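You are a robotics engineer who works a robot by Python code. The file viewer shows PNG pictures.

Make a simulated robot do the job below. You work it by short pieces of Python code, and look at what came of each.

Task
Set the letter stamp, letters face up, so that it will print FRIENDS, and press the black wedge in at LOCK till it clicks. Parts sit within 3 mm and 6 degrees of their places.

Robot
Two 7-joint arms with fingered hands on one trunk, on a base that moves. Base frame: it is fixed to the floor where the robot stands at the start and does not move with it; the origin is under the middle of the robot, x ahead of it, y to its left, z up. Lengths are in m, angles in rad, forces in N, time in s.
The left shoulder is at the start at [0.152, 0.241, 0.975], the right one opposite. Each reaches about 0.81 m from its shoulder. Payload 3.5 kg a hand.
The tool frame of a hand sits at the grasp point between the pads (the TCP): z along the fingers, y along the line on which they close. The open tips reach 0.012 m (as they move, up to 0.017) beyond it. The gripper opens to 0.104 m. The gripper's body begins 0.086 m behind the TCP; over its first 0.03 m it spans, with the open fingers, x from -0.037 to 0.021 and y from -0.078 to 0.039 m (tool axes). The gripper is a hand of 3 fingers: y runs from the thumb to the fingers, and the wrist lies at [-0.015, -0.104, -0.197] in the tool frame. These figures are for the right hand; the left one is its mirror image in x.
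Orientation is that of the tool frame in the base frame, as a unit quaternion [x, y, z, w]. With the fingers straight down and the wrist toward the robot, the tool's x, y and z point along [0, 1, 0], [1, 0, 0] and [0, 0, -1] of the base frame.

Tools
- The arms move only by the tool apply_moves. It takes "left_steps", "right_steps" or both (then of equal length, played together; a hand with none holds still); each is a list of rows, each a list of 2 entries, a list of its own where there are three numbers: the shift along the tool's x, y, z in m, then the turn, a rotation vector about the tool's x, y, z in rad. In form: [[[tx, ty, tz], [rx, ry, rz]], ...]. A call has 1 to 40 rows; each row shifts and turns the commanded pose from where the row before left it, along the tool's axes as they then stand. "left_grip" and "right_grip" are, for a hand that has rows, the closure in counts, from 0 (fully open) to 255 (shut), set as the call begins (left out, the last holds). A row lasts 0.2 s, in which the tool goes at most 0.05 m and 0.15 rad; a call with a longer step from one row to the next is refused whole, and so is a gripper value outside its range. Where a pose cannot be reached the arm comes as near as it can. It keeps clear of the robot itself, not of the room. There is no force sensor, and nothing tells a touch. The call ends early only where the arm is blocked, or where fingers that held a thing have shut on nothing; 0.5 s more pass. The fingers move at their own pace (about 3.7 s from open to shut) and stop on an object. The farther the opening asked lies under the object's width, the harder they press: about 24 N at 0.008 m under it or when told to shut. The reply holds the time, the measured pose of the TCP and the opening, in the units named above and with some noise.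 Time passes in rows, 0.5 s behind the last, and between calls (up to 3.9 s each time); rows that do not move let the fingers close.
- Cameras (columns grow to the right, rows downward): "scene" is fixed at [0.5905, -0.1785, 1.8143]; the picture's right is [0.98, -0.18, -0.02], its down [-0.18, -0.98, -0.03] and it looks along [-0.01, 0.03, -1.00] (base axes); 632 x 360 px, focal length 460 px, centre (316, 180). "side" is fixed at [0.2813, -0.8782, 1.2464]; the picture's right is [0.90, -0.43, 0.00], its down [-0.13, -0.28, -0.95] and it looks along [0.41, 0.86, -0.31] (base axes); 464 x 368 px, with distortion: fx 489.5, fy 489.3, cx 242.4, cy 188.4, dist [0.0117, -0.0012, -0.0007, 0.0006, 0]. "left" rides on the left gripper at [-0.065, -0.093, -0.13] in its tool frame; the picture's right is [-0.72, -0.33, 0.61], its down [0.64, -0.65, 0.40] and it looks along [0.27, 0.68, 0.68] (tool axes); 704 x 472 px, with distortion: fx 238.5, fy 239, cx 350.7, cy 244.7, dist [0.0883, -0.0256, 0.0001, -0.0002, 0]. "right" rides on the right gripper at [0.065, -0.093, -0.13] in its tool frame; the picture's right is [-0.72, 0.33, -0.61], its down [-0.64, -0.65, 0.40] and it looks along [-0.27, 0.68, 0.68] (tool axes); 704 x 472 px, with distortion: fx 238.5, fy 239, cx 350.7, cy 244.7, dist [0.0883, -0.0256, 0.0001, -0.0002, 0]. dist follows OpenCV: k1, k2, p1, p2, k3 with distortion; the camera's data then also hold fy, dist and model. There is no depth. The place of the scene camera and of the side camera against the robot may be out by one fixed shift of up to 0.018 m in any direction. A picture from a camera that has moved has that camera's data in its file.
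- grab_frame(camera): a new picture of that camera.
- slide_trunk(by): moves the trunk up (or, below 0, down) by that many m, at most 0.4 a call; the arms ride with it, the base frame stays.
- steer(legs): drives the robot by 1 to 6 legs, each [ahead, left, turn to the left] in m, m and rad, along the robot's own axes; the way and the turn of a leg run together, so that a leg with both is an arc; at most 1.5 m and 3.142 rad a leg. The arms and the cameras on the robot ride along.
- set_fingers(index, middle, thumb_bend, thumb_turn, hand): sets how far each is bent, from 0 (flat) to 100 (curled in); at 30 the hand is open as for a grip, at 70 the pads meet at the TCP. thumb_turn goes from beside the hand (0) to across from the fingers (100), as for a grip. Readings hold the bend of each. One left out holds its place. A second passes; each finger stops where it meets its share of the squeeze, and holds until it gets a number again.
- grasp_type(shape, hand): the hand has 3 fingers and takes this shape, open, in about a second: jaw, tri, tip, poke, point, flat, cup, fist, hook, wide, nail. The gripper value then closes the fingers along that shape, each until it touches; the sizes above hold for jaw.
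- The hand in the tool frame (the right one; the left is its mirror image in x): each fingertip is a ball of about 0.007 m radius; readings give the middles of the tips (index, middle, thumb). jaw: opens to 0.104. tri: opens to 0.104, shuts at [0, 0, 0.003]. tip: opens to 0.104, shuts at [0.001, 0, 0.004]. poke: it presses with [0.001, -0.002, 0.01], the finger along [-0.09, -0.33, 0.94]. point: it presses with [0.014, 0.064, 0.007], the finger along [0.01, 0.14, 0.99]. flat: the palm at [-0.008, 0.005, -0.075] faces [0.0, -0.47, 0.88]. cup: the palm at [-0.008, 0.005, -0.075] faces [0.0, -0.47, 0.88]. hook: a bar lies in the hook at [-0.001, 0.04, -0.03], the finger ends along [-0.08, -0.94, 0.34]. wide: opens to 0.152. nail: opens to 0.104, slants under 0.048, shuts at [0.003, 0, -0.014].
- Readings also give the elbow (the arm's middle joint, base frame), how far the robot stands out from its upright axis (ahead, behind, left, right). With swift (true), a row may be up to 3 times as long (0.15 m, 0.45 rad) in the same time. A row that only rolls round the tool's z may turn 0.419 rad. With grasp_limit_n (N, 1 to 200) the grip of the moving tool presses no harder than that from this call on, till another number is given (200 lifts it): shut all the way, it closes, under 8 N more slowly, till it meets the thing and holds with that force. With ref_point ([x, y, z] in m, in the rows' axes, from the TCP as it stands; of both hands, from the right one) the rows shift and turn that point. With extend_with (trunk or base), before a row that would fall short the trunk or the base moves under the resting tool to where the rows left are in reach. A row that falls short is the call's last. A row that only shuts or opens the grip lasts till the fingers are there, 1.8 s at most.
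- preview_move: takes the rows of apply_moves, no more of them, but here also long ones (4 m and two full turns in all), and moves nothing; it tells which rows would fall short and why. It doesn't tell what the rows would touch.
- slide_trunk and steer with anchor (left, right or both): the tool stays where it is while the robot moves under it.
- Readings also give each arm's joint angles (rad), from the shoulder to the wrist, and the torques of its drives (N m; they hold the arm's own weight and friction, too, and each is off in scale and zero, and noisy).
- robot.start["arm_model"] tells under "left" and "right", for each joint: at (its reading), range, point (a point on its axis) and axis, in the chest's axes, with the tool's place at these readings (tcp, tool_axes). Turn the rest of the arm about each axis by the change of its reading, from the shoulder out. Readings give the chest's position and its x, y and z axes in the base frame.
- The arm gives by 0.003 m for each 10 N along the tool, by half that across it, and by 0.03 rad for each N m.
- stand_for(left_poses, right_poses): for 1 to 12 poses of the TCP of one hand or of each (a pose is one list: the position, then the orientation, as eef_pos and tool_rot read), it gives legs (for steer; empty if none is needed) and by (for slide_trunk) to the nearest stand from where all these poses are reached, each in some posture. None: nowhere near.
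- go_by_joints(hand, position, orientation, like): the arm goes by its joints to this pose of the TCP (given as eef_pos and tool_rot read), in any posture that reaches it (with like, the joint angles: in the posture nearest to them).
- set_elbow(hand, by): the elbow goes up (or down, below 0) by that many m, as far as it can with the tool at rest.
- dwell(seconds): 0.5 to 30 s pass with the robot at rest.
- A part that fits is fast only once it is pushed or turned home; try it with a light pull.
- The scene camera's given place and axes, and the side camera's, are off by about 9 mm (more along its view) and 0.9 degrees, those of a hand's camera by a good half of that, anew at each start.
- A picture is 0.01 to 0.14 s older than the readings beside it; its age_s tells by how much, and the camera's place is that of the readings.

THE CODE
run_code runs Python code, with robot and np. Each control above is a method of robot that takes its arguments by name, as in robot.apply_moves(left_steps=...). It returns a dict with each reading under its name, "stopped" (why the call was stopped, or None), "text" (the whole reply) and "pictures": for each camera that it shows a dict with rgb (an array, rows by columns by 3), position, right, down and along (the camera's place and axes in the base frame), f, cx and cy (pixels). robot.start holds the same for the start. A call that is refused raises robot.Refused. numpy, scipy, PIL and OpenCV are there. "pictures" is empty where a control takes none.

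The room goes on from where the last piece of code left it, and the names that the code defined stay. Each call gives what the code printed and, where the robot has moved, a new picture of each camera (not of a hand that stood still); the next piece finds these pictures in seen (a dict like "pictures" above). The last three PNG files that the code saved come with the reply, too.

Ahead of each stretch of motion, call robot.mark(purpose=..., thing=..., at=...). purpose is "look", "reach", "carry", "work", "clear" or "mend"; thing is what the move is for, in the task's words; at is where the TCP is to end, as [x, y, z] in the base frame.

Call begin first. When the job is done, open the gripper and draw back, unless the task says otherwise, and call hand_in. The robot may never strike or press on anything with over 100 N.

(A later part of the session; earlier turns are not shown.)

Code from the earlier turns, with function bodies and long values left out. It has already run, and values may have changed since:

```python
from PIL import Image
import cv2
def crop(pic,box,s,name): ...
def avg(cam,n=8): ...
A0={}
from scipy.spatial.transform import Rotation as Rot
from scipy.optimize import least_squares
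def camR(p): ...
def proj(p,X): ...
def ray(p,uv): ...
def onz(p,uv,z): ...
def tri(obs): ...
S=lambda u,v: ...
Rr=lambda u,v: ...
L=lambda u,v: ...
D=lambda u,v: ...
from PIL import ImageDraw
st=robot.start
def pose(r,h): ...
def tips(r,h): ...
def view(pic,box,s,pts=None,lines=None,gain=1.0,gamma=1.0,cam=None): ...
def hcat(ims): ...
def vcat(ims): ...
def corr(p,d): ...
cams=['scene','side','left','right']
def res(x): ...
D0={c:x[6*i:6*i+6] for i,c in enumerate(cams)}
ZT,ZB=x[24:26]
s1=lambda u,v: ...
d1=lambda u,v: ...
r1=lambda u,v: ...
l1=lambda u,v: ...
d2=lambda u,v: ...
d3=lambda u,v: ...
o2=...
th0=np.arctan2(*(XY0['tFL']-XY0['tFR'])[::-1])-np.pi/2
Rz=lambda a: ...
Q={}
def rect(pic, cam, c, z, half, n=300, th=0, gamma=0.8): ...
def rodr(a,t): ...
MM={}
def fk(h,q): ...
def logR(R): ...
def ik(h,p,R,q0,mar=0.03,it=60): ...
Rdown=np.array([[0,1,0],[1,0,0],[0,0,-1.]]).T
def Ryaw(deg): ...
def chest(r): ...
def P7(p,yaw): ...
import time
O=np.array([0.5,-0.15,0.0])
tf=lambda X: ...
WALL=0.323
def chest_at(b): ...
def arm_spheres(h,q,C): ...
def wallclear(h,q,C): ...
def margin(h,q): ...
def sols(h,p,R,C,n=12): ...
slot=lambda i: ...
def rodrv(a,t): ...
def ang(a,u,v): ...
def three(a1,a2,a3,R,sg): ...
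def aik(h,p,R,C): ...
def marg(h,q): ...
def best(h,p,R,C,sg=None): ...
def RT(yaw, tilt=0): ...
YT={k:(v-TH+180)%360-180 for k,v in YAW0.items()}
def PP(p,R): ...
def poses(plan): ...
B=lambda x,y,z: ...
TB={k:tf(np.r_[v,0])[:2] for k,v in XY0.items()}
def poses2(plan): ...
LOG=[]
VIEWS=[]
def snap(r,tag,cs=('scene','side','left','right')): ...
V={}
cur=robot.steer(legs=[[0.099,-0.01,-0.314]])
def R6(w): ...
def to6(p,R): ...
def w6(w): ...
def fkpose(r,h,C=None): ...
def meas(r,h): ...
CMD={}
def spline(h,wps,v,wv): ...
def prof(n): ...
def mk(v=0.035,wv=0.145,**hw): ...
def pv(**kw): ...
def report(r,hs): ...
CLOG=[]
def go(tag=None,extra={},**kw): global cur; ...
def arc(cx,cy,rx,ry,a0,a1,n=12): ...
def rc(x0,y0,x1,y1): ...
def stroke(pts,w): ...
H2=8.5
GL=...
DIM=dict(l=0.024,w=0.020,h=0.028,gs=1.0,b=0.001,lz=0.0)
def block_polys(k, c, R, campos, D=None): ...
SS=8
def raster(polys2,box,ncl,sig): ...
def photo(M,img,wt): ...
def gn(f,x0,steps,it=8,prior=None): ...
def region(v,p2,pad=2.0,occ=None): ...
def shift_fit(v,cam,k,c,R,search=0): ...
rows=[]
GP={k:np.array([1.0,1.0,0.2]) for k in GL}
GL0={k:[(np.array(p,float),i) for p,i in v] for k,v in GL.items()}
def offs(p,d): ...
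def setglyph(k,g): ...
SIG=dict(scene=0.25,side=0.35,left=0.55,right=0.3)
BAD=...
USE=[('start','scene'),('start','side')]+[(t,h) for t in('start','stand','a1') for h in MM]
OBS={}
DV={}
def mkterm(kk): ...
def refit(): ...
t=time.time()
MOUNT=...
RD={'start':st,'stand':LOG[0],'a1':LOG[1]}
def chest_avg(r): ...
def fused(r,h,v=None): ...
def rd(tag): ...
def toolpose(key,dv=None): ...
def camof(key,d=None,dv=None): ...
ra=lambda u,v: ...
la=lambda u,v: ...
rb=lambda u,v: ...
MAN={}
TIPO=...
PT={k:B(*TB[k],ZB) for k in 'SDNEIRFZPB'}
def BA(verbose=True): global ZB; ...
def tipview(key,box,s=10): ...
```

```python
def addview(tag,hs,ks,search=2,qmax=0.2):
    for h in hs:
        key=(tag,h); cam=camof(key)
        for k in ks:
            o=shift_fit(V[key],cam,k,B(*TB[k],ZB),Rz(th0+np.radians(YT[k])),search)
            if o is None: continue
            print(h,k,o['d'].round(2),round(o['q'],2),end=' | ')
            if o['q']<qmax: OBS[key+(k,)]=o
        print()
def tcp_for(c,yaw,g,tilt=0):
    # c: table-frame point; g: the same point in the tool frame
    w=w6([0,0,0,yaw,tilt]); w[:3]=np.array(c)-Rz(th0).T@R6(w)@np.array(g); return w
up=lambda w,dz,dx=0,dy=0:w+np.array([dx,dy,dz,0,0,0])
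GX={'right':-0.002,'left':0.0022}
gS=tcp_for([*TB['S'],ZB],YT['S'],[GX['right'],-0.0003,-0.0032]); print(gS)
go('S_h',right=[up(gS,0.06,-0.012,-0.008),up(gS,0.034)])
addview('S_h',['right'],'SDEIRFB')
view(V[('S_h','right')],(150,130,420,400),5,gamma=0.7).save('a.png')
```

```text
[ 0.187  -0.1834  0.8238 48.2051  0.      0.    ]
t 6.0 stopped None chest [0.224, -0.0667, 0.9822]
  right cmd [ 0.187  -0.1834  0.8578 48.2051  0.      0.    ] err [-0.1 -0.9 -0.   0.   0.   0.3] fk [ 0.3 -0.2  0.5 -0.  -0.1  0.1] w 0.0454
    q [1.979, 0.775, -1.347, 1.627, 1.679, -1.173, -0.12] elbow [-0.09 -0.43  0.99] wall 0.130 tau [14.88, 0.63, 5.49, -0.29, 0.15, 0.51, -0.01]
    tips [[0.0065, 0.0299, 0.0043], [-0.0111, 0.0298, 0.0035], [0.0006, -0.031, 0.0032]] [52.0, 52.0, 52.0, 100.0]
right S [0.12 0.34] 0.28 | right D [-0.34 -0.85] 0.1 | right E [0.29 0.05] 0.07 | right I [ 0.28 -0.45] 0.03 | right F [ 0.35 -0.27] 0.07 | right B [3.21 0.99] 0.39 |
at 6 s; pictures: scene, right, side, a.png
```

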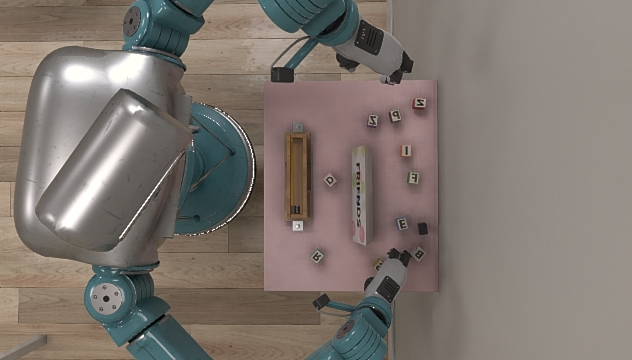

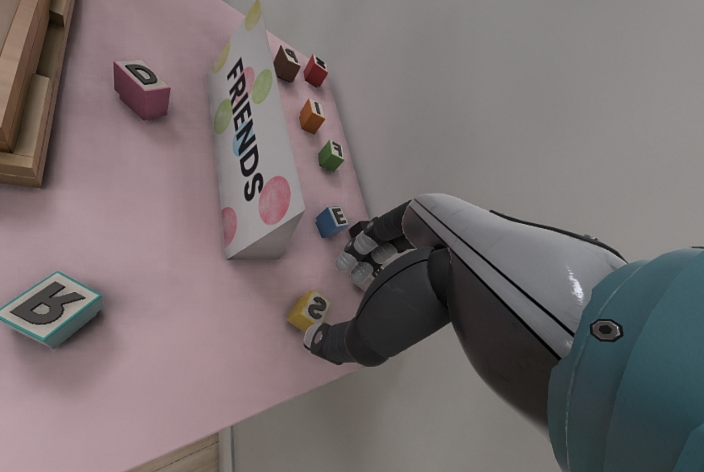

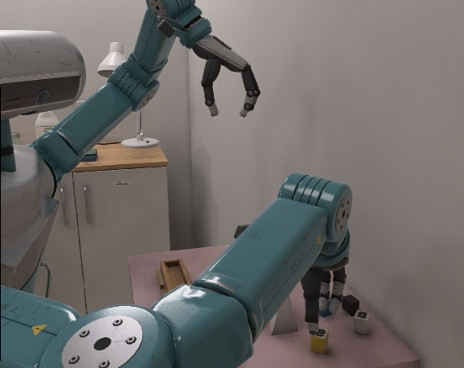

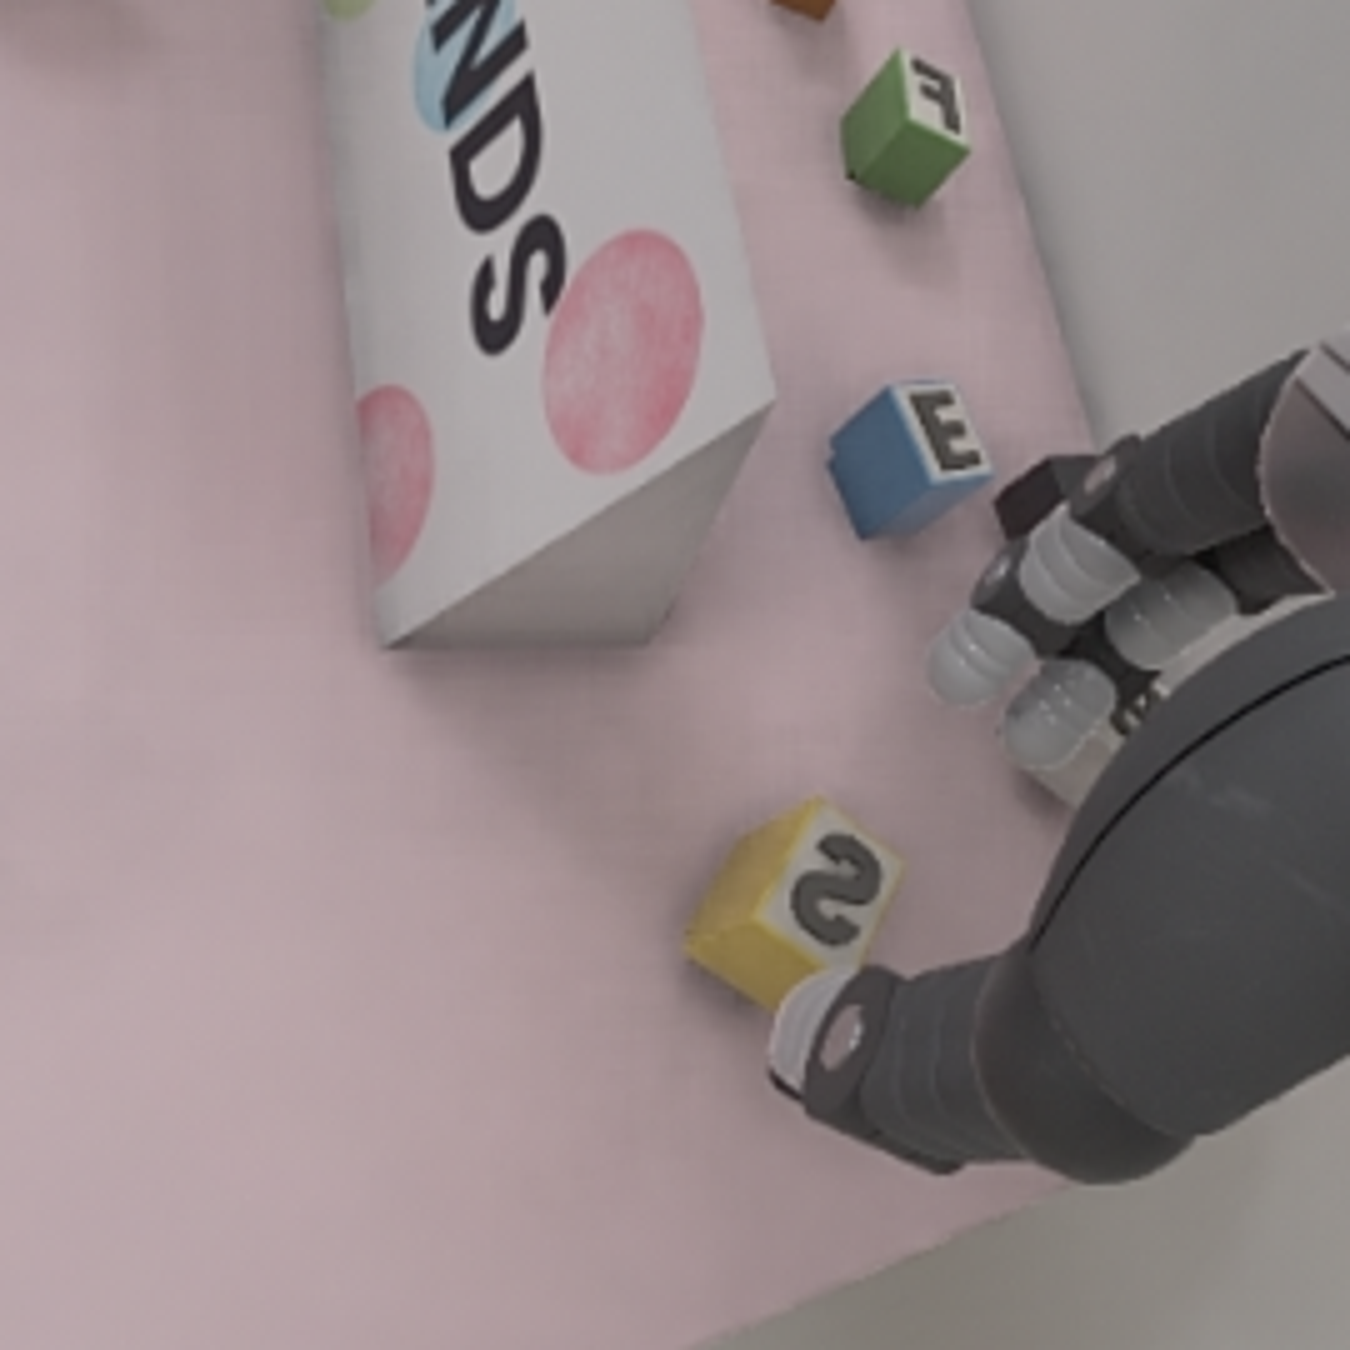

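```python
for k in 'SNI':
    T=[(kk[:2],mkterm(kk)) for kk in OBS if kk[2]==k]
    print(k,[(a[1],round(float(np.sum(t_(YT[k]+180)**2)/np.sum(t_(YT[k])**2)),2)) for a,t_ in T])
addview('S_h',['right'],'NP'); BA(False)
gS=tcp_for([*TB['S'],ZB],YT['S'],[GX['right'],-0.0003,-0.0032]); print(gS)
def grip(h,c,tag=None,lim=None,n=1):
    global cur
    kw={h+'_steps':[[[0,0,0],[0,0,0]]]*n,h+'_grip':c}
    if lim: kw['grasp_limit_n']=lim
    cur=robot.apply_moves(**kw); LOG.append(cur); CLOG.append((tag,{a:CMD[a].copy() for a in CMD},cur)); report(cur,[h])
    if tag: snap(cur,tag)
go('S_d',v=0.015,right=[gS])
grip('right',216,'S_g',10)
hcat([view(V[(t_,'right')],(285,225,400,365),7,gamma=0.7) for t_ in('S_d','S_g')]).save('a.png')
hcat([view(V[(t_,'side')],(285,285,365,365),9,gamma=0.6) for t_ in('S_d','S_g')]).save('b.png')
```

```text
S [('scene', 1.09), ('side', 1.04), ('right', 1.2), ('left', 1.02), ('right', 1.18), ('right', 1.13)]
N [('scene', 1.01), ('side', 1.61), ('left', 1.21), ('right', 1.86), ('right', 1.94), ('left', 1.24), ('right', 1.79)]
I [('scene', 1.03), ('side', 1.87), ('left', 1.19), ('right', 1.79), ('left', 1.26), ('right', 2.08), ('left', 1.12), ('right', 3.64), ('right', 2.64)]
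right N [ 0.42 -0.73] 0.06 | right P [ 0.26 -0.75] 0.1 | 
cost 37.7 338
scene [-15.4   5.7   9.1  -8.8 -10.3   1.4] [6.3 4.9 1.6 5.  6.5 2.1]
side [-5.9  8.1 13.7 11.3  5.3 -2.5] [1.8 1.3 1.4 1.1 2.  1.6]
left [-3.8 -2.3  1.  -3.3  6.8 -0.8] [0.8 0.7 1.1 1.9 2.1 1.5]
right [ 5.  -4.  -3.6 -1.5  7.3 -5.6] [0.5 0.5 1.  1.5 1.2 1.4]
B [ 269.3 -157.7  826.9] [0.9 0.5 1. ]
D [ 81.7  -1.4 826.9] [0.7 0.4 1. ]
E [234.9 -94.3 826.9] [0.8 0.5 1. ]
F [259.4   3.3 826.9] [0.8 0.5 1. ]
I [243.3  61.1 826.9] [0.8 0.6 1. ]
N [272.6 162.9 827. ] [0.9 0.7 1. ]
P [221.  135.9 826.9] [0.8 0.6 1. ]
R [  54.5 -165.   826.9] [0.7 0.4 1. ]
S [ 187.6 -185.2  826.9] [0.8 0.5 1. ]
Z [172.4 125.4 827. ] [0.8 0.6 1. ]
cardNR [ 131.5 -133.6  799.9] [0.8 0.5 1.2]
cardTR [ 153.2 -133.3  885.7] [0.8 0.5 1.1]
cradleRF [ 39.9 -88.8 817.2] [0.7 0.6 1.4]
cradleRN [-16.3 -88.9 815.9] [0.6 0.7 1.4]
lockLF [ 17.3 -56.2 825.3] [0.7 0.5 1.2]
lockLN [  5.8 -56.5 825.4] [0.6 0.5 1.2]
oLF [ 31.4  95.  835.2] [0.7 0.6 1.1]
oLN [ -8.9  94.9 834.1] [0.7 0.6 1.4]
oRF [ 32.1 -81.6 834.7] [0.7 0.7 1.3]
oRN [ -9.  -82.1 835.5] [0.6 0.7 1.3]
ribLF [  1.8  86.4 828.4] [0.7 0.7 1.2]
ribLN [ -1.8  86.7 828.4] [0.7 0.7 1.2]
[ 0.1863 -0.1837  0.8237 48.2051  0.      0.    ]
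t 7.3 stopped None chest [0.224, -0.0667, 0.9822]
  right cmd [ 0.1863 -0.1837  0.8237 48.2051  0.      0.    ] err [-0.7  0.   1.   0.  -0.1  0.2] fk [-0.6 -0.   0.3 -0.  -0.1  0.2] w 0.0454
    q [1.911, 0.792, -1.363, 1.66, 1.63, -1.114, -0.119] elbow [-0.1  -0.43  0.97] wall 0.132 tau [14.62, 1.0, 5.36, 0.09, 0.13, 0.52, 0.03]
    tips [[0.0065, 0.0299, 0.0043], [-0.0111, 0.0298, 0.0035], [0.0006, -0.031, 0.0032]] [52.0, 52.0, 52.0, 100.0]
t 8.7 stopped None chest [0.224, -0.0667, 0.9822]
  right cmd [ 0.1863 -0.1837  0.8237 48.2051  0.      0.    ] err [-0.7 -0.1  0.8  0.  -0.1  0.1] fk [-0.6 -0.   0.3 -0.  -0.1  0.2] w 0.0211
    q [1.911, 0.792, -1.363, 1.66, 1.63, -1.114, -0.119] elbow [-0.1  -0.43  0.97] wall 0.132 tau [15.17, 0.28, 5.66, -0.13, 0.21, 0.51, 0.02]
    tips [[0.0056, 0.0155, 0.0038], [-0.0112, 0.0177, 0.0035], [0.0004, -0.0186, 0.0017]] [63.0, 62.0, 61.0, 100.0]
at 9 s; pictures: scene, right, side, a.png, b.png
```

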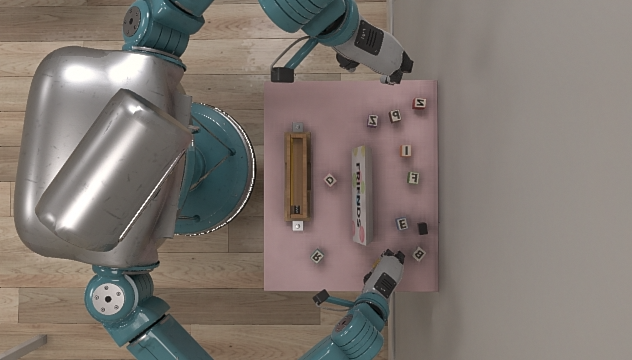

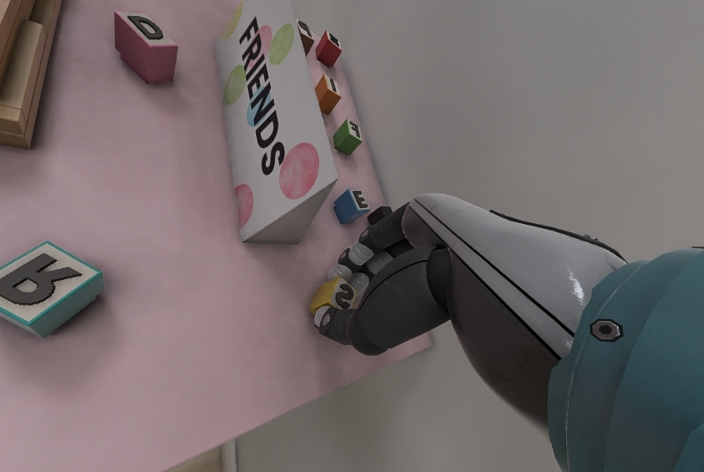

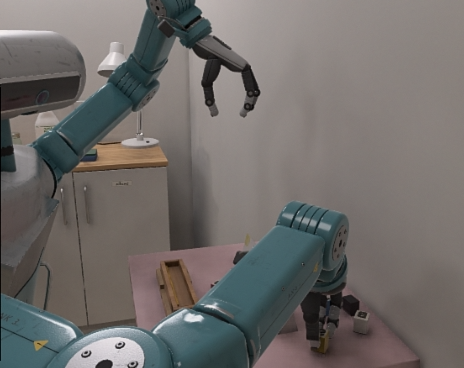

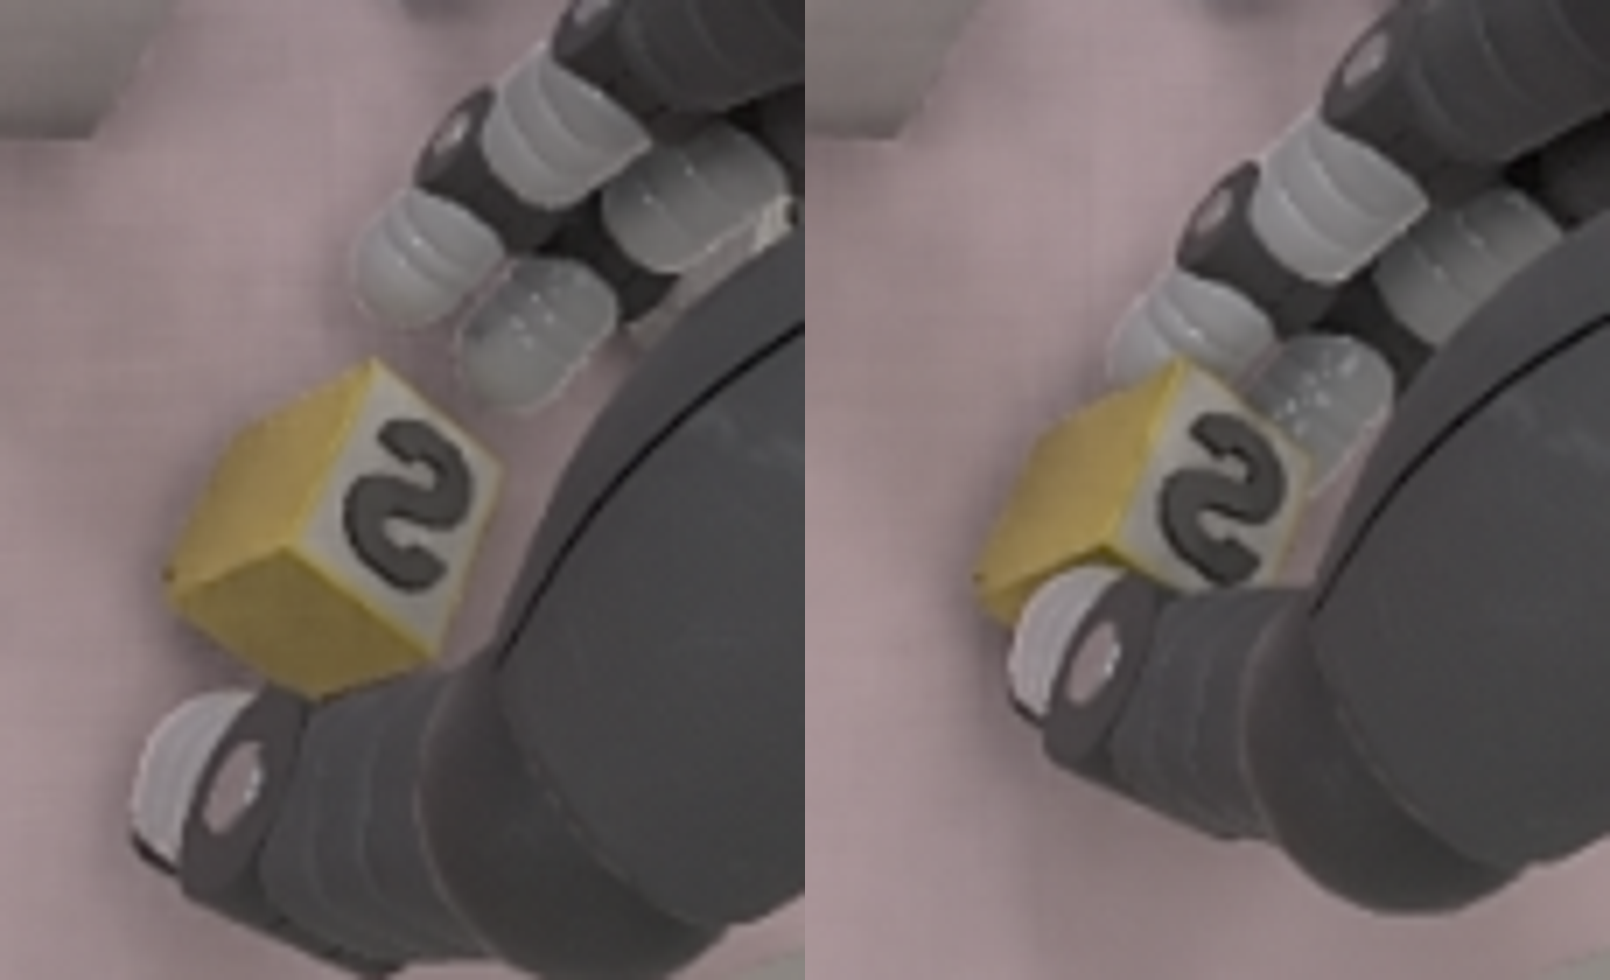

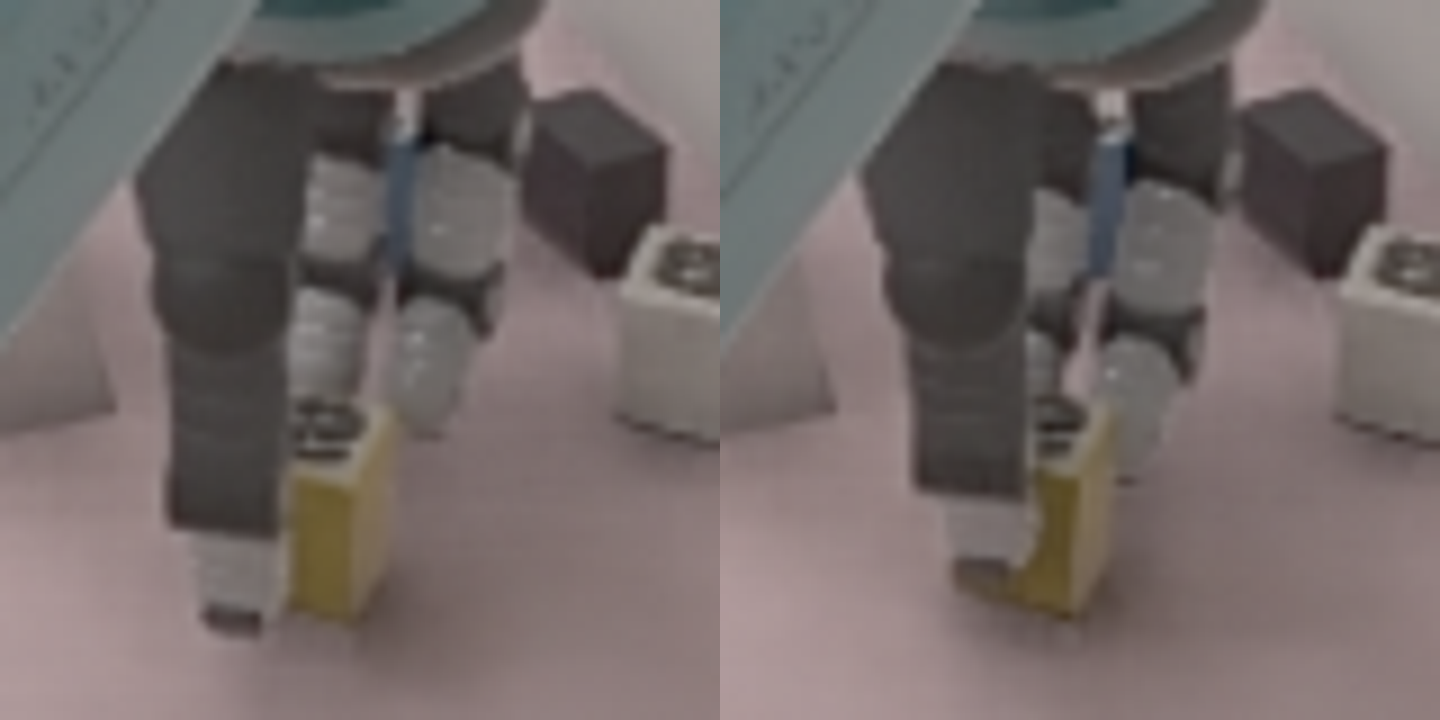

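```python
def occmask(v,polys):
    m=np.zeros(v['f32'].shape[:2],np.uint8)
    for p in polys: cv2.fillPoly(m,[np.round((np.array(p)-0.5)*16).astype(np.int32)],1,cv2.LINE_8,4)
    return m.astype(float)
def hull_sph(cam,sph):
    d=np.random.default_rng(1).normal(size=(200,3)); d/=np.linalg.norm(d,axis=1)[:,None]
    uv=np.concatenate([proj(cam,c+r*d) for c,r in sph]); return cv2.convexHull(uv.astype(np.float32))[:,0]
def finger_occ(key,h,cam,which):
    p,R=toolpose((key[0],h)); T=V[(key[0],h)]['tips']; out=[]
    for j in which:
        s=-1 if j==2 else 1; r=0.0098 if j==2 else 0.008
        a=[(p+R@(T[j]+[0,0,-0.001*(j==2)]),r),(p+R@(T[j]+[0,s*0.008,-0.016]),r+0.0035),(p+R@(T[j]+[0,s*0.014,-0.045]),r+0.005)]
        out+=[hull_sph(cam,a[:2]),hull_sph(cam,a[1:])]
    return out
def term6(key,polyf,c,R,occ=None,cam=None):
    v=V[key]; cam=cam or camof(key); pol=lambda c,R:[(cl,proj(cam,X)) for cl,X in polyf(c,R,cam['position'])]
    p2=pol(c,R); om=None if not occ else occmask(v,occ); box,wt,img=region(v,p2,2.0,om)
    M=raster([(1,uv) for _,uv in p2],box,2,0.6)[...,1]; out=(M<0.02).astype(np.float32)
    if om is not None: out*=1-om[box[1]:box[3],box[0]:box[2]].astype(np.float32)
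    G=lambda a,s:cv2.GaussianBlur(a,(0,0),s); io=(img*out[...,None]).astype(np.float32)
    bg=(G(io,1.0)+1e-3*G(io,4))/(G(out,1.0)+1e-3*G(out,4)+1e-12)[...,None]; bg=np.where(out[...,None]>0,img,bg)
    def f(c,R,show=False):
        M=raster(pol(c,R),box,6,SIG[key[1]]); r,syn=photo(M,img-M[...,:1]*bg,wt)
        if show:
            s=300/max(img.shape[:2]); sz=(int(img.shape[1]*s),int(img.shape[0]*s))
            ims=[Image.fromarray((255*np.clip(a/255,0,1)**0.7).astype(np.uint8)).resize(sz,Image.BICUBIC) for a in(img,(syn+M[...,:1]*bg)*wt[...,None])]
            d=ImageDraw.Draw(ims[0])
            for cl,uv in pol(c,R):
                if cl in(1,4,5): d.line([tuple(x) for x in(np.r_[uv,uv[:1]]-box[:2])*s],fill=(0,255,0))
            return vcat(ims)
        return r/np.sqrt(1+np.abs(r)/12)
    return f
def fit6(k,c,R,views,sp=(2,2,2,4,4,4),polyf=None,reps=3):
    polyf=polyf or (lambda c,R,e:block_polys(k,c,R,e)); x=np.zeros(6); sp=np.array(sp,float); u=np.r_[[1e-3]*3,[np.pi/180]*3]
    ps=lambda x:(c+R@(x*u)[:3],R@Rot.from_rotvec((x*u)[3:]).as_matrix())
    for i in range(reps):
        T=[term6(key,polyf,*ps(x),occ) for key,occ in views]
        x,r,J=gn(lambda x:np.concatenate([t(*ps(x))/12 for t in T]+[x/sp]),x,[0.25]*3+[1.0]*3,5)
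    return (*ps(x),np.sqrt(np.diag(np.linalg.inv(J.T@J))),hcat([t(*ps(x),True) for t in T]))
def desc(c,R): return np.r_[tf(c)*1e3,Rot.from_matrix(Rz(th0).T@R).as_euler('ZYX',degrees=True)].round(1)
def intool(key,c,R): p,Rt=toolpose(key); return Rt.T@(c-p),Rt.T@R
def descT(g,G): return np.r_[g*1e3,Rot.from_matrix(Rdown@G).as_euler('ZYX',degrees=True)].round(1)
ims=[]; c,R=B(*TB['S'],ZB),Rz(th0+np.radians(YT['S']))
for tag in('S_h','S_d','S_g'):
    key=(tag,'right'); c1,R1,sd,im=fit6('S',c,R,[(key,finger_occ(key,'right',camof(key),[2]))],(2,2,0.3,3,3,3)); ims.append(im)
    print(tag,desc(c1,R1),sd.round(2),descT(*intool(key,c1,R1)))
HELD=intool(key,c1,R1)
hcat(ims).save('a.png')
# the stamp: straight edges
ST=dict(x=11.4,y=6.6,z=835.0,a=0.1,ow=20.4,ol=88.4,iw=13.3,il=81.0,fl=825.3,rz=828.6,rw=-9.3,re=-61.0,lw=6.0,le=-63.0)
def stamp_edges(s):
    T=lambda x,y,z:B(*(np.array([s['x'],s['y'],0])+Rz(np.radians(s['a']))@[x,y,z])*1e-3)
    z,ow,ol,iw,il=s['z'],s['ow'],s['ol'],s['iw'],s['il']
    return dict(oN=(T(-ow,-ol,z),T(-ow,ol,z)),oF=(T(ow,-ol,z),T(ow,ol,z)),oL=(T(-ow,ol,z),T(ow,ol,z)),oR=(T(-ow,-ol,z),T(ow,-ol,z)),
      iN=(T(-iw,-il,z),T(-iw,il,z)),iF=(T(iw,-il,z),T(iw,il,z)),iL=(T(-iw,il,z),T(iw,il,z)),iR=(T(-iw,-il,z),T(iw,-il,z)),
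      rib=(T(s['rw'],s['re'],s['rz']),T(s['rw'],il-1,s['rz'])),ribe=(T(s['rw'],s['re'],s['rz']),T(-iw+1,s['re'],s['rz'])),
      lL=(T(-s['lw'],s['le'],s['fl']),T(s['lw'],s['le'],s['fl'])),lN=(T(-s['lw'],s['le'],s['fl']),T(-s['lw'],s['le']-11,s['fl'])),lF=(T(s['lw'],s['le'],s['fl']),T(s['lw'],s['le']-11,s['fl'])))
def rect2(key,x0,x1,y0,y1,z,ppm=7,gamma=0.7,grid=10):
    xs=np.arange(x1,x0,-1/ppm)-0.5/ppm; ys=np.arange(y1,y0,-1/ppm)-0.5/ppm; xx,yy=np.meshgrid(xs,ys,indexing='ij')
    X=O+np.stack([xx.ravel(),yy.ravel(),np.full(xx.size,z)],1)*1e-3@Rz(th0).T
    uv=(proj(camof(key),X)-0.5).astype(np.float32).reshape(*xx.shape,2)
    a=cv2.remap(V[key]['f32'].astype(np.float32),uv[...,0],uv[...,1],cv2.INTER_CUBIC)
    im=Image.fromarray((255*(np.clip(a*1.15,0,255)/255)**gamma).astype(np.uint8)); d=ImageDraw.Draw(im)
    for y in range(int(np.ceil(y0/grid))*grid,int(y1),grid): u=(y1-y)*ppm; d.line((u,0,u,12),fill='blue'); d.text((u+2,12),str(y),fill='blue')
    for x in range(int(np.ceil(x0/grid))*grid,int(x1),grid): u=(x1-x)*ppm; d.line((0,u,12,u),fill='blue'); d.text((14,u-5),str(x),fill='blue')
    return im
vcat([rect2(k,-15,40,-90,105,835) for k in[('a1','right'),('a1','left'),('start','right'),('start','scene')]]).save('b.png')
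for k in[('a1','right'),('a1','left'),('start','right'),('start','scene')]: print(k,tf(camof(k)['position']))
```

```text
S_h [ 187.9 -185.1  826.6   48.2   -1.1   -0.9] [0.1  0.08 0.18 0.32 0.24 0.29] [-1.9 -0.5 30.9  0.  -1.3 -0.9]
S_d [ 187.1 -185.3  827.6   48.6   -1.8   -1.2] [0.09 0.06 0.12 0.26 0.25 0.22] [-2.3 -0.2 -3.5  0.5 -2.  -1.1]
S_g [ 189.4 -184.7  826.4   49.6   -0.4   -1. ] [0.1  0.08 0.16 0.29 0.37 0.32] [-3.5  1.8 -2.3  1.5 -0.5 -1. ]
('a1', 'right') [-0.0011 -0.2284  1.087 ]
('a1', 'left') [0.0389 0.1199 1.2334]
('start', 'right') [-0.1284 -0.1163  1.2466]
('start', 'scene') [ 0.0787 -0.0172  1.8053]
at 9 s; pictures: a.png, b.png
```

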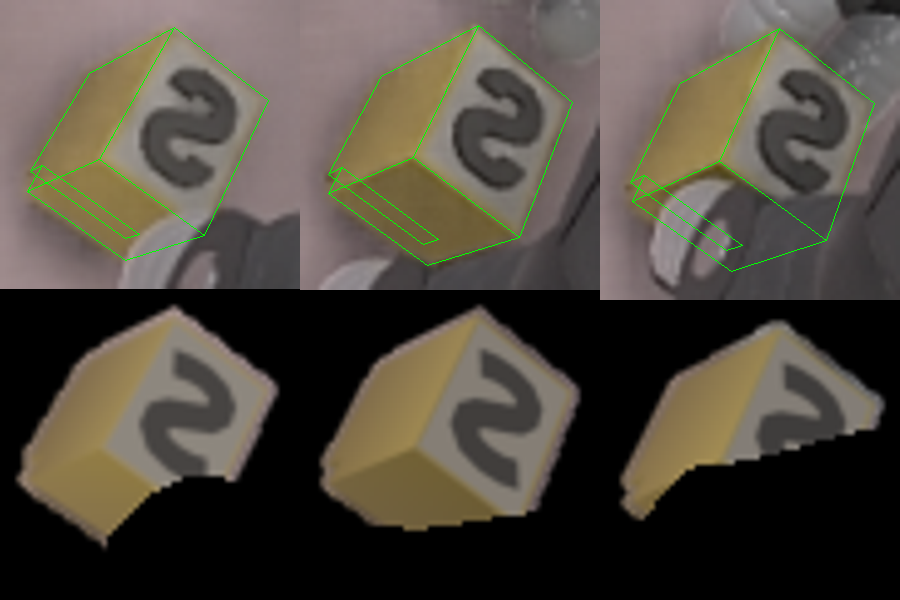

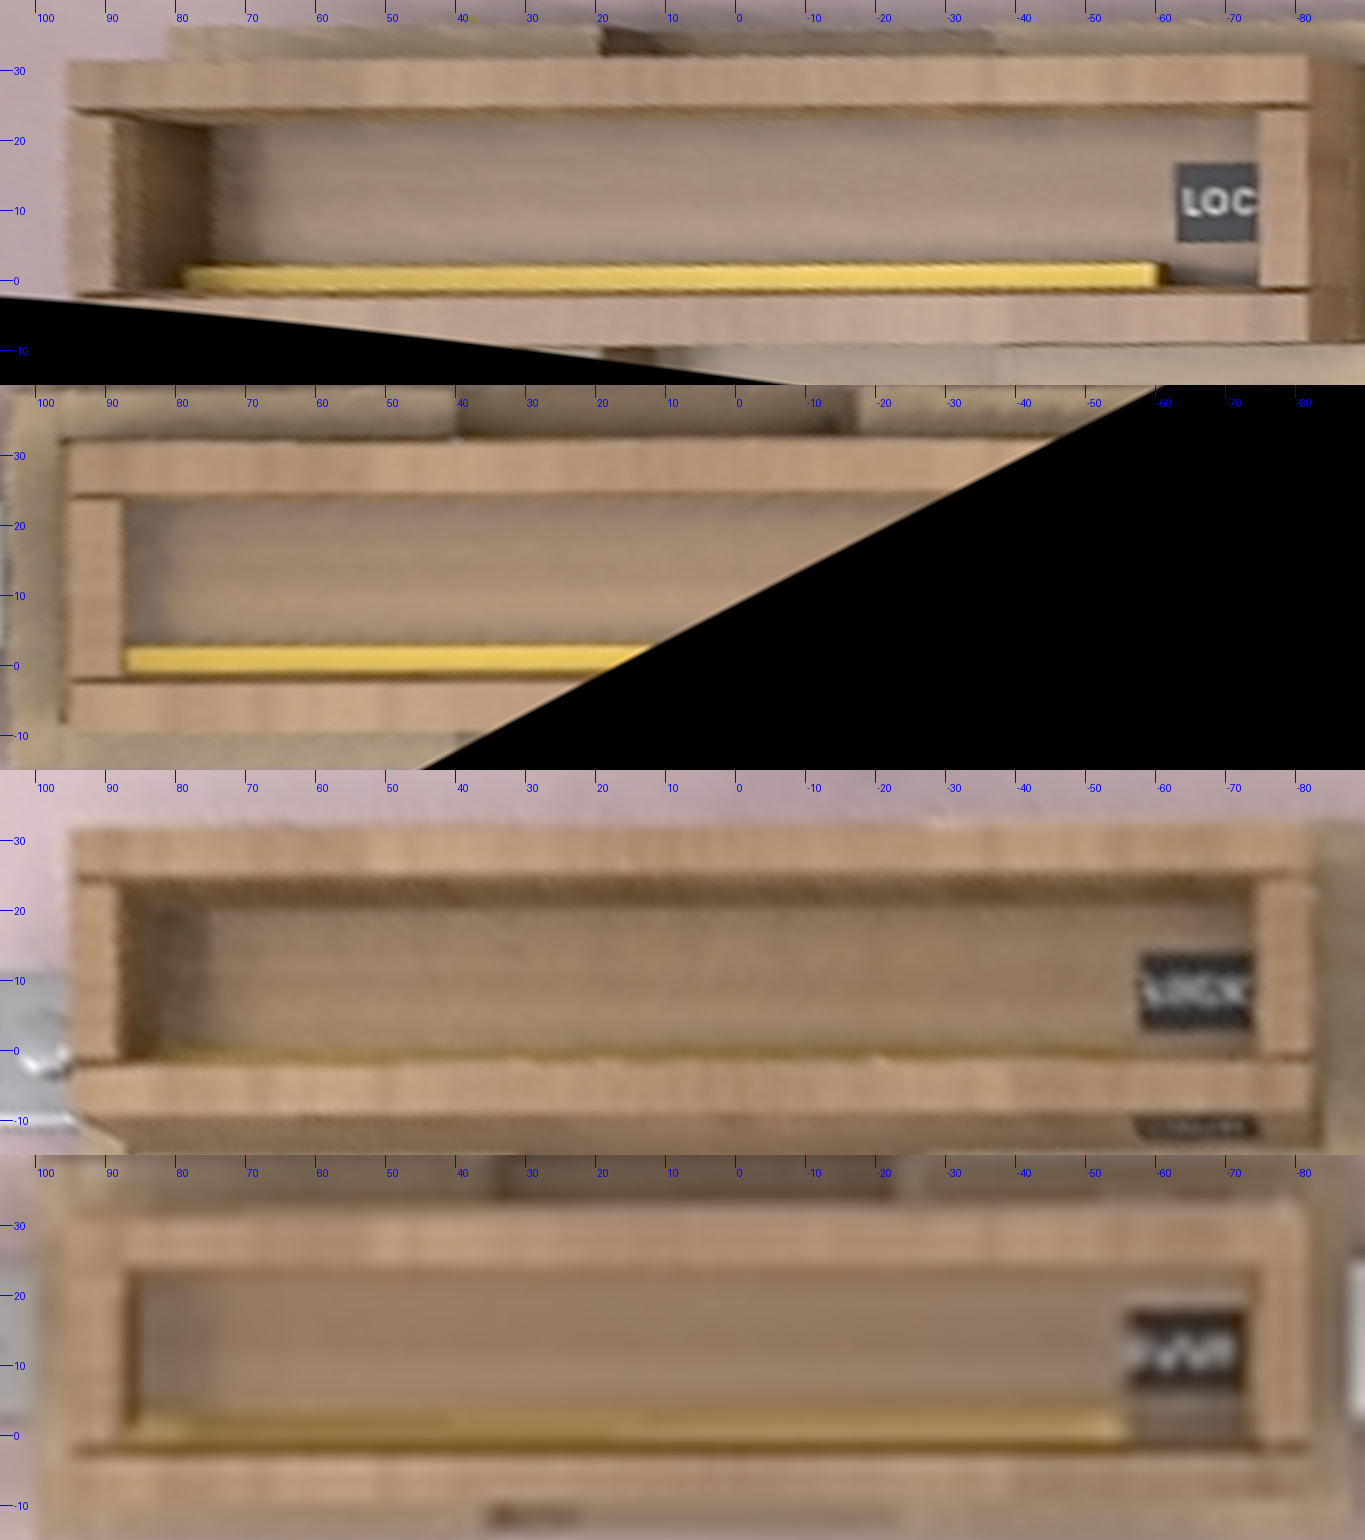

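```python
def learn_glyph(k,key,c,R):
    ppm=10; xs=(np.arange(-90,90)+0.5)/ppm; ys=(np.arange(-110,110)+0.5)/ppm; gx,gy=np.meshgrid(xs,ys)
    X=c+np.stack([gy.ravel(),gx.ravel(),np.full(gx.size,DIM['lz']*1e3)],1)*1e-3@R.T
    uv=(proj(camof(key),X)-0.5).astype(np.float32).reshape(*gx.shape,2)
    a=cv2.GaussianBlur(cv2.remap(V[key]['f32'].mean(2).astype(np.float32),uv[...,0],uv[...,1],cv2.INTER_CUBIC),(0,0),2)
    m=(a<(np.percentile(a,6)+np.percentile(a,80))/2).astype(np.uint8)
    cs,hi=cv2.findContours(m,cv2.RETR_CCOMP,cv2.CHAIN_APPROX_NONE); i0=int(np.argmax([cv2.contourArea(x) for x in cs]))
    P_=lambda x,s:offs((cv2.approxPolyDP(x,0.8,True)[:,0]+0.5)/ppm-[9,11],s*0.05)
    GL[k]=[(P_(cs[i0],0),1)]+[(P_(x,0),0) for x,h_ in zip(cs,hi[0]) if h_[3]==i0 and cv2.contourArea(x)>100]
def finger_occ(key,h,cam,which):
    p,R=toolpose((key[0],h)); T=V[(key[0],h)]['tips']; out=[]
    for j in which:
        s=-1 if j==2 else 1; r=0.0098 if j==2 else 0.008
        a=[(p+R@T[j],r),(p+R@(T[j]+[0,s*0.011,-0.016]),r+0.001),(p+R@(T[j]+[0,s*0.021,-0.045]),r+0.003)]
        out+=[hull_sph(cam,a[:2]),hull_sph(cam,a[1:])]
    return out
own=lambda key:(key,finger_occ(key,key[1],camof(key),[2]))
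def ontable(k,key):
    c,R=B(*TB[k],ZB),Rz(th0+np.radians(YT[k]))
    for i in range(2):
        c,R,sd,im=fit6(k,c,R,[own(key)],(2,2,0.01,0.01,0.01,3),reps=2); learn_glyph(k,key,c,R)
    return c,R
c,R=ontable('S',('S_d','right')); print(desc(c,R),descT(*intool(('S_d','right'),c,R))); ims=[]
for tag in('S_h','S_d','S_g'):
    key=(tag,'right'); c1,R1,sd,im=fit6('S',c,R,[own(key)],(2,2,0.15,2,2,3)); ims.append(im)
    print(tag,desc(c1,R1),sd.round(2),descT(*intool(key,c1,R1)))
HELD=intool(key,c1,R1); hcat(ims).save('a.png')
CH=dict(x=0.0114,y=0.0066,a=0.22,top=0.835,fl=0.8252,yl=0.0871,yr=-0.074)
chx=lambda y:CH['x']-(y-CH['y'])*np.radians(CH['a'])
def tool_for(h,c,yaw=None,held=None,ref=0):
    g,G=held or HELD; Rb=Rz(th0+np.radians(CH['a'] if yaw is None else yaw)); Rt=Rb@G.T; w=to6(B(*c)-Rt@g,Rt); w[3]+=360*np.round((ref-w[3])/360); return w
HB=0.0285
w=tool_for('right',[chx(0.074),0.074,CH['top']+HB+0.005]); print(w)
pv(right=[up(gS,0.03,-0.004,-0.002),[0.105,-0.155,0.885,30],[0.035,0.0,0.885,6],up(w,0.01,0,-0.006),w,up(w,-0.015)])
```

```text
[ 187.6 -185.2  826.9   48.8   -0.     0. ] [-2.5  0.2 -2.8  0.6 -0.2  0.1]
S_h [ 187.5 -185.1  826.8   49.     0.4    0.2] [0.06 0.05 0.1  0.25 0.21 0.22] [-1.7 -0.6 30.7  0.8  0.3  0.2]
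S_d [ 187.5 -185.2  827.    49.    -0.1    0.1] [0.06 0.05 0.08 0.19 0.17 0.17] [-2.5  0.1 -2.8  0.8 -0.3  0.2]
S_g [ 188.7 -184.8  827.1   49.8    0.8    0.6] [0.06 0.06 0.09 0.21 0.22 0.24] [-3.   1.2 -3.1  1.6  0.6  0.6]
[ 0.0101  0.077   0.8654 -1.423  -0.5949 -0.6456]
15 rows: every row is in reach
right fingertips at the last pose, as now bent (base frame): [[0.54, -0.073, 0.847], [0.539, -0.09, 0.848], [0.506, -0.072, 0.849]]
at 9 s; pictures: scene, side, a.png
```

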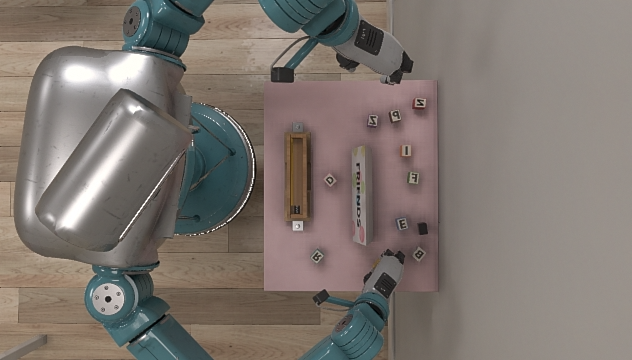

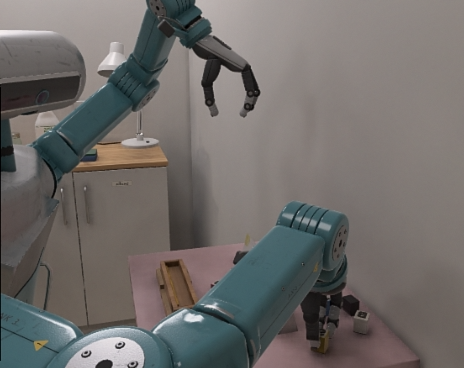

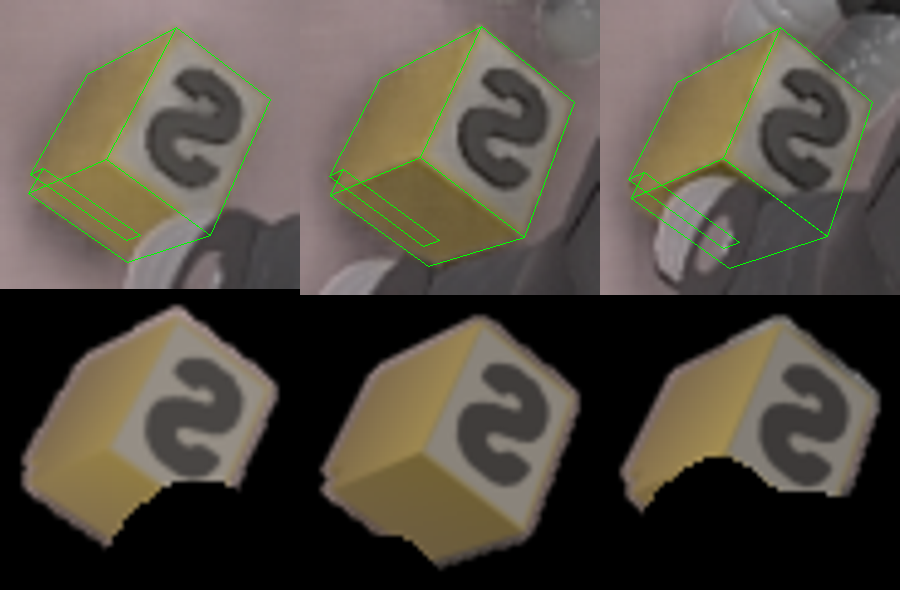

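```python
def hand_sph(h,w,width,held=False):
    s=1 if h=='right' else -1; o=width/2+0.007; L_=[]
    for x in(0.006,-0.011):
        L_+=[(x,o,0.004,0.0075),(x,o+0.007,-0.010,0.009),(x,0.028+0.62*o,-0.035,0.010),(x,0.018+0.3*o,-0.06,0.011)]
    L_+=[(0,-o-0.001,0.002,0.009),(0,-o-0.01,-0.016,0.011),(0,-0.028-0.5*o,-0.05,0.015),(0,-0.04,-0.08,0.018),(-0.008,0.01,-0.09,0.03),(-0.008,-0.035,-0.12,0.033),(-0.015,-0.07,-0.153,0.043),(-0.015,-0.104,-0.197,0.048),(0.067,-0.1,-0.138,0.025)]
    if held: L_+=[(-0.002,0,0.017,0.016)]
    a=np.array(L_); a[:,0]*=s; return np.c_[w[:3]+a[:,:3]@(Rz(th0).T@R6(w)).T,a[:,3]]
def dbox(P_,c,yaw,hs): q=np.abs((P_-c)@Rz(np.radians(yaw)))-hs; return np.linalg.norm(np.maximum(q,0),axis=1)+np.minimum(q.max(1),0)
def dcard(P_):
    a=np.c_[np.abs(P_[:,0]-0.1532),P_[:,2]-0.886]; e=np.array([0.0225,-0.0875]); t=np.clip(a@e/(e@e),0,1); d=np.linalg.norm(a-t[:,None]*e,axis=1)
    d=np.where(a[:,0]<-a[:,1]*0.257,0,d); return np.hypot(d,np.maximum(np.abs(P_[:,1]+0.033)-0.1005,0))
LOOSE=set('DNEIRFZPBW')
def room(width,held=False,skip='',**kw):
    _,paths=mk(**kw)
    for h,W in paths.items():
        Wd=np.array([a+(b-a)*t for a,b in zip(W[:-1],W[1:]) for t in(0.25,0.5,0.75,1)]); S_=np.concatenate([hand_sph(h,w,width,held) for w in Wd]); P_,r=S_[:,:3],S_[:,3]
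        d={'card':(dcard(P_)-r).min(),'wall':(WALL-P_[:,0]-r).min(),'stamp':(dbox(P_,[0.0114,0.0066,0.8],0,[0.0205,0.089,0.035])-r).min()}
        for k in LOOSE-set(skip): d[k]=(dbox(P_,[*TB[k],0.8],YT[k],[0.012,0.01,0.027])-r).min()
        oh='left' if h=='right' else 'right'
        if oh in paths:
            W2=paths[oh]; d['other']=min((np.linalg.norm(a[:,None,:3]-b[None,:,:3],axis=2)-a[:,None,3]-b[None,:,3]).min() for a,b in((hand_sph(h,x,width),hand_sph(oh,y,0.045)) for x,y in zip(W,W2)))
        else:
            b=hand_sph(oh,CMD[oh],0.045); d['other']=(np.linalg.norm(P_[:,None]-b[None,:,:3],axis=2)-r[:,None]-b[None,:,3]).min()
        print(h,len(W)-1,'rows, room mm',{k:int(v*1e3) for k,v in d.items() if v<0.04 or k=='other'})
def mark(purpose,thing,w): robot.mark(purpose=purpose,thing=thing,at=[round(float(a),4) for a in B(*w[:3])])
path=[up(gS,0.03,-0.004,-0.003),[0.10,-0.175,0.885,32],[0.03,-0.02,0.888,7],up(w,0.01,0,-0.006),w]
room(0.022,True,right=path)
mark('carry','letter block S',up(w,-0.015))
go('S_o',right=path)
def heldpose(key): p,Rt=toolpose(key); return p+Rt@HELD[0],Rt@HELD[1]
key=('S_o','right'); c,R=heldpose(key); c1,R1,sd,im=fit6('S',c,R,[own(key)],(2,2,0.2,2,2,3)); print(desc(c,R),desc(c1,R1),descT(*intool(key,c1,R1)))
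ST.update(x=11.4,y=6.6,a=0.22,ow=20.5,ol=88.5,iw=13.3,il=81.3,rw=-8.9,rz=829,re=-62)
def blines(c,R,l=0.012,w=0.01,h=0.0285):
    P_=lambda x,y,z:c+R@[x,y,z]; q=rc(-l,-w,l,w); col=(255,0,0)
    return [(P_(*a,z),P_(*b,z),col) for a,b in zip(q,q[1:]+q[:1]) for z in(0,-h)]+[(P_(*a,0),P_(*a,-h),col) for a in q]
def look(key,X,half,size=700,lines=(),stamp=True,gamma=0.7):
    cam=camof(key); u,v_=proj(cam,X)[0]
    return view(V[key],(u-half,v_-half,u+half,v_+half),size/(2*half),lines=(list(stamp_edges(ST).values()) if stamp else [])+list(lines),gamma=gamma,cam=cam)
hcat([look(key,c1-[0,0,0.02],50,750,blines(c1,R1)),look(('S_o','left'),c1-[0,0,0.02],50,750,blines(c1,R1))]).save('a.png')
```

```text
right 15 rows, room mm {'card': 18, 'stamp': -2, 'R': 27, 'B': 36, 'other': 142}
t 12.1 stopped None chest [0.2236, -0.0668, 0.9829]
  right cmd [ 0.0101  0.077   0.8654 -1.423  -0.5949 -0.6456] err [-0.3  1.  -1.   0.2  0.1  0. ] fk [-0.6  0.3 -0.2  0.3  0.   0. ] w 0.0206
    q [2.435, -0.051, -1.574, 2.042, 1.393, -1.599, 1.991] elbow [-0.03 -0.2   1.11] wall 0.302 tau [10.83, 3.46, 4.46, -1.57, -0.78, -0.11, 0.0]
    tips [[0.0056, 0.0155, 0.0038], [-0.0113, 0.0175, 0.0028], [0.0004, -0.0186, 0.0017]] [63.0, 62.0, 62.0, 100.0]
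[ 10.5  74.7 868.1   0.4   0.    0.1] [ 10.1  74.8 868.2   0.7   0.4  -0.3] [-2.9  0.9 -3.2  1.9  1.   0.3]
at 12 s; pictures: scene, right, side, a.png
```

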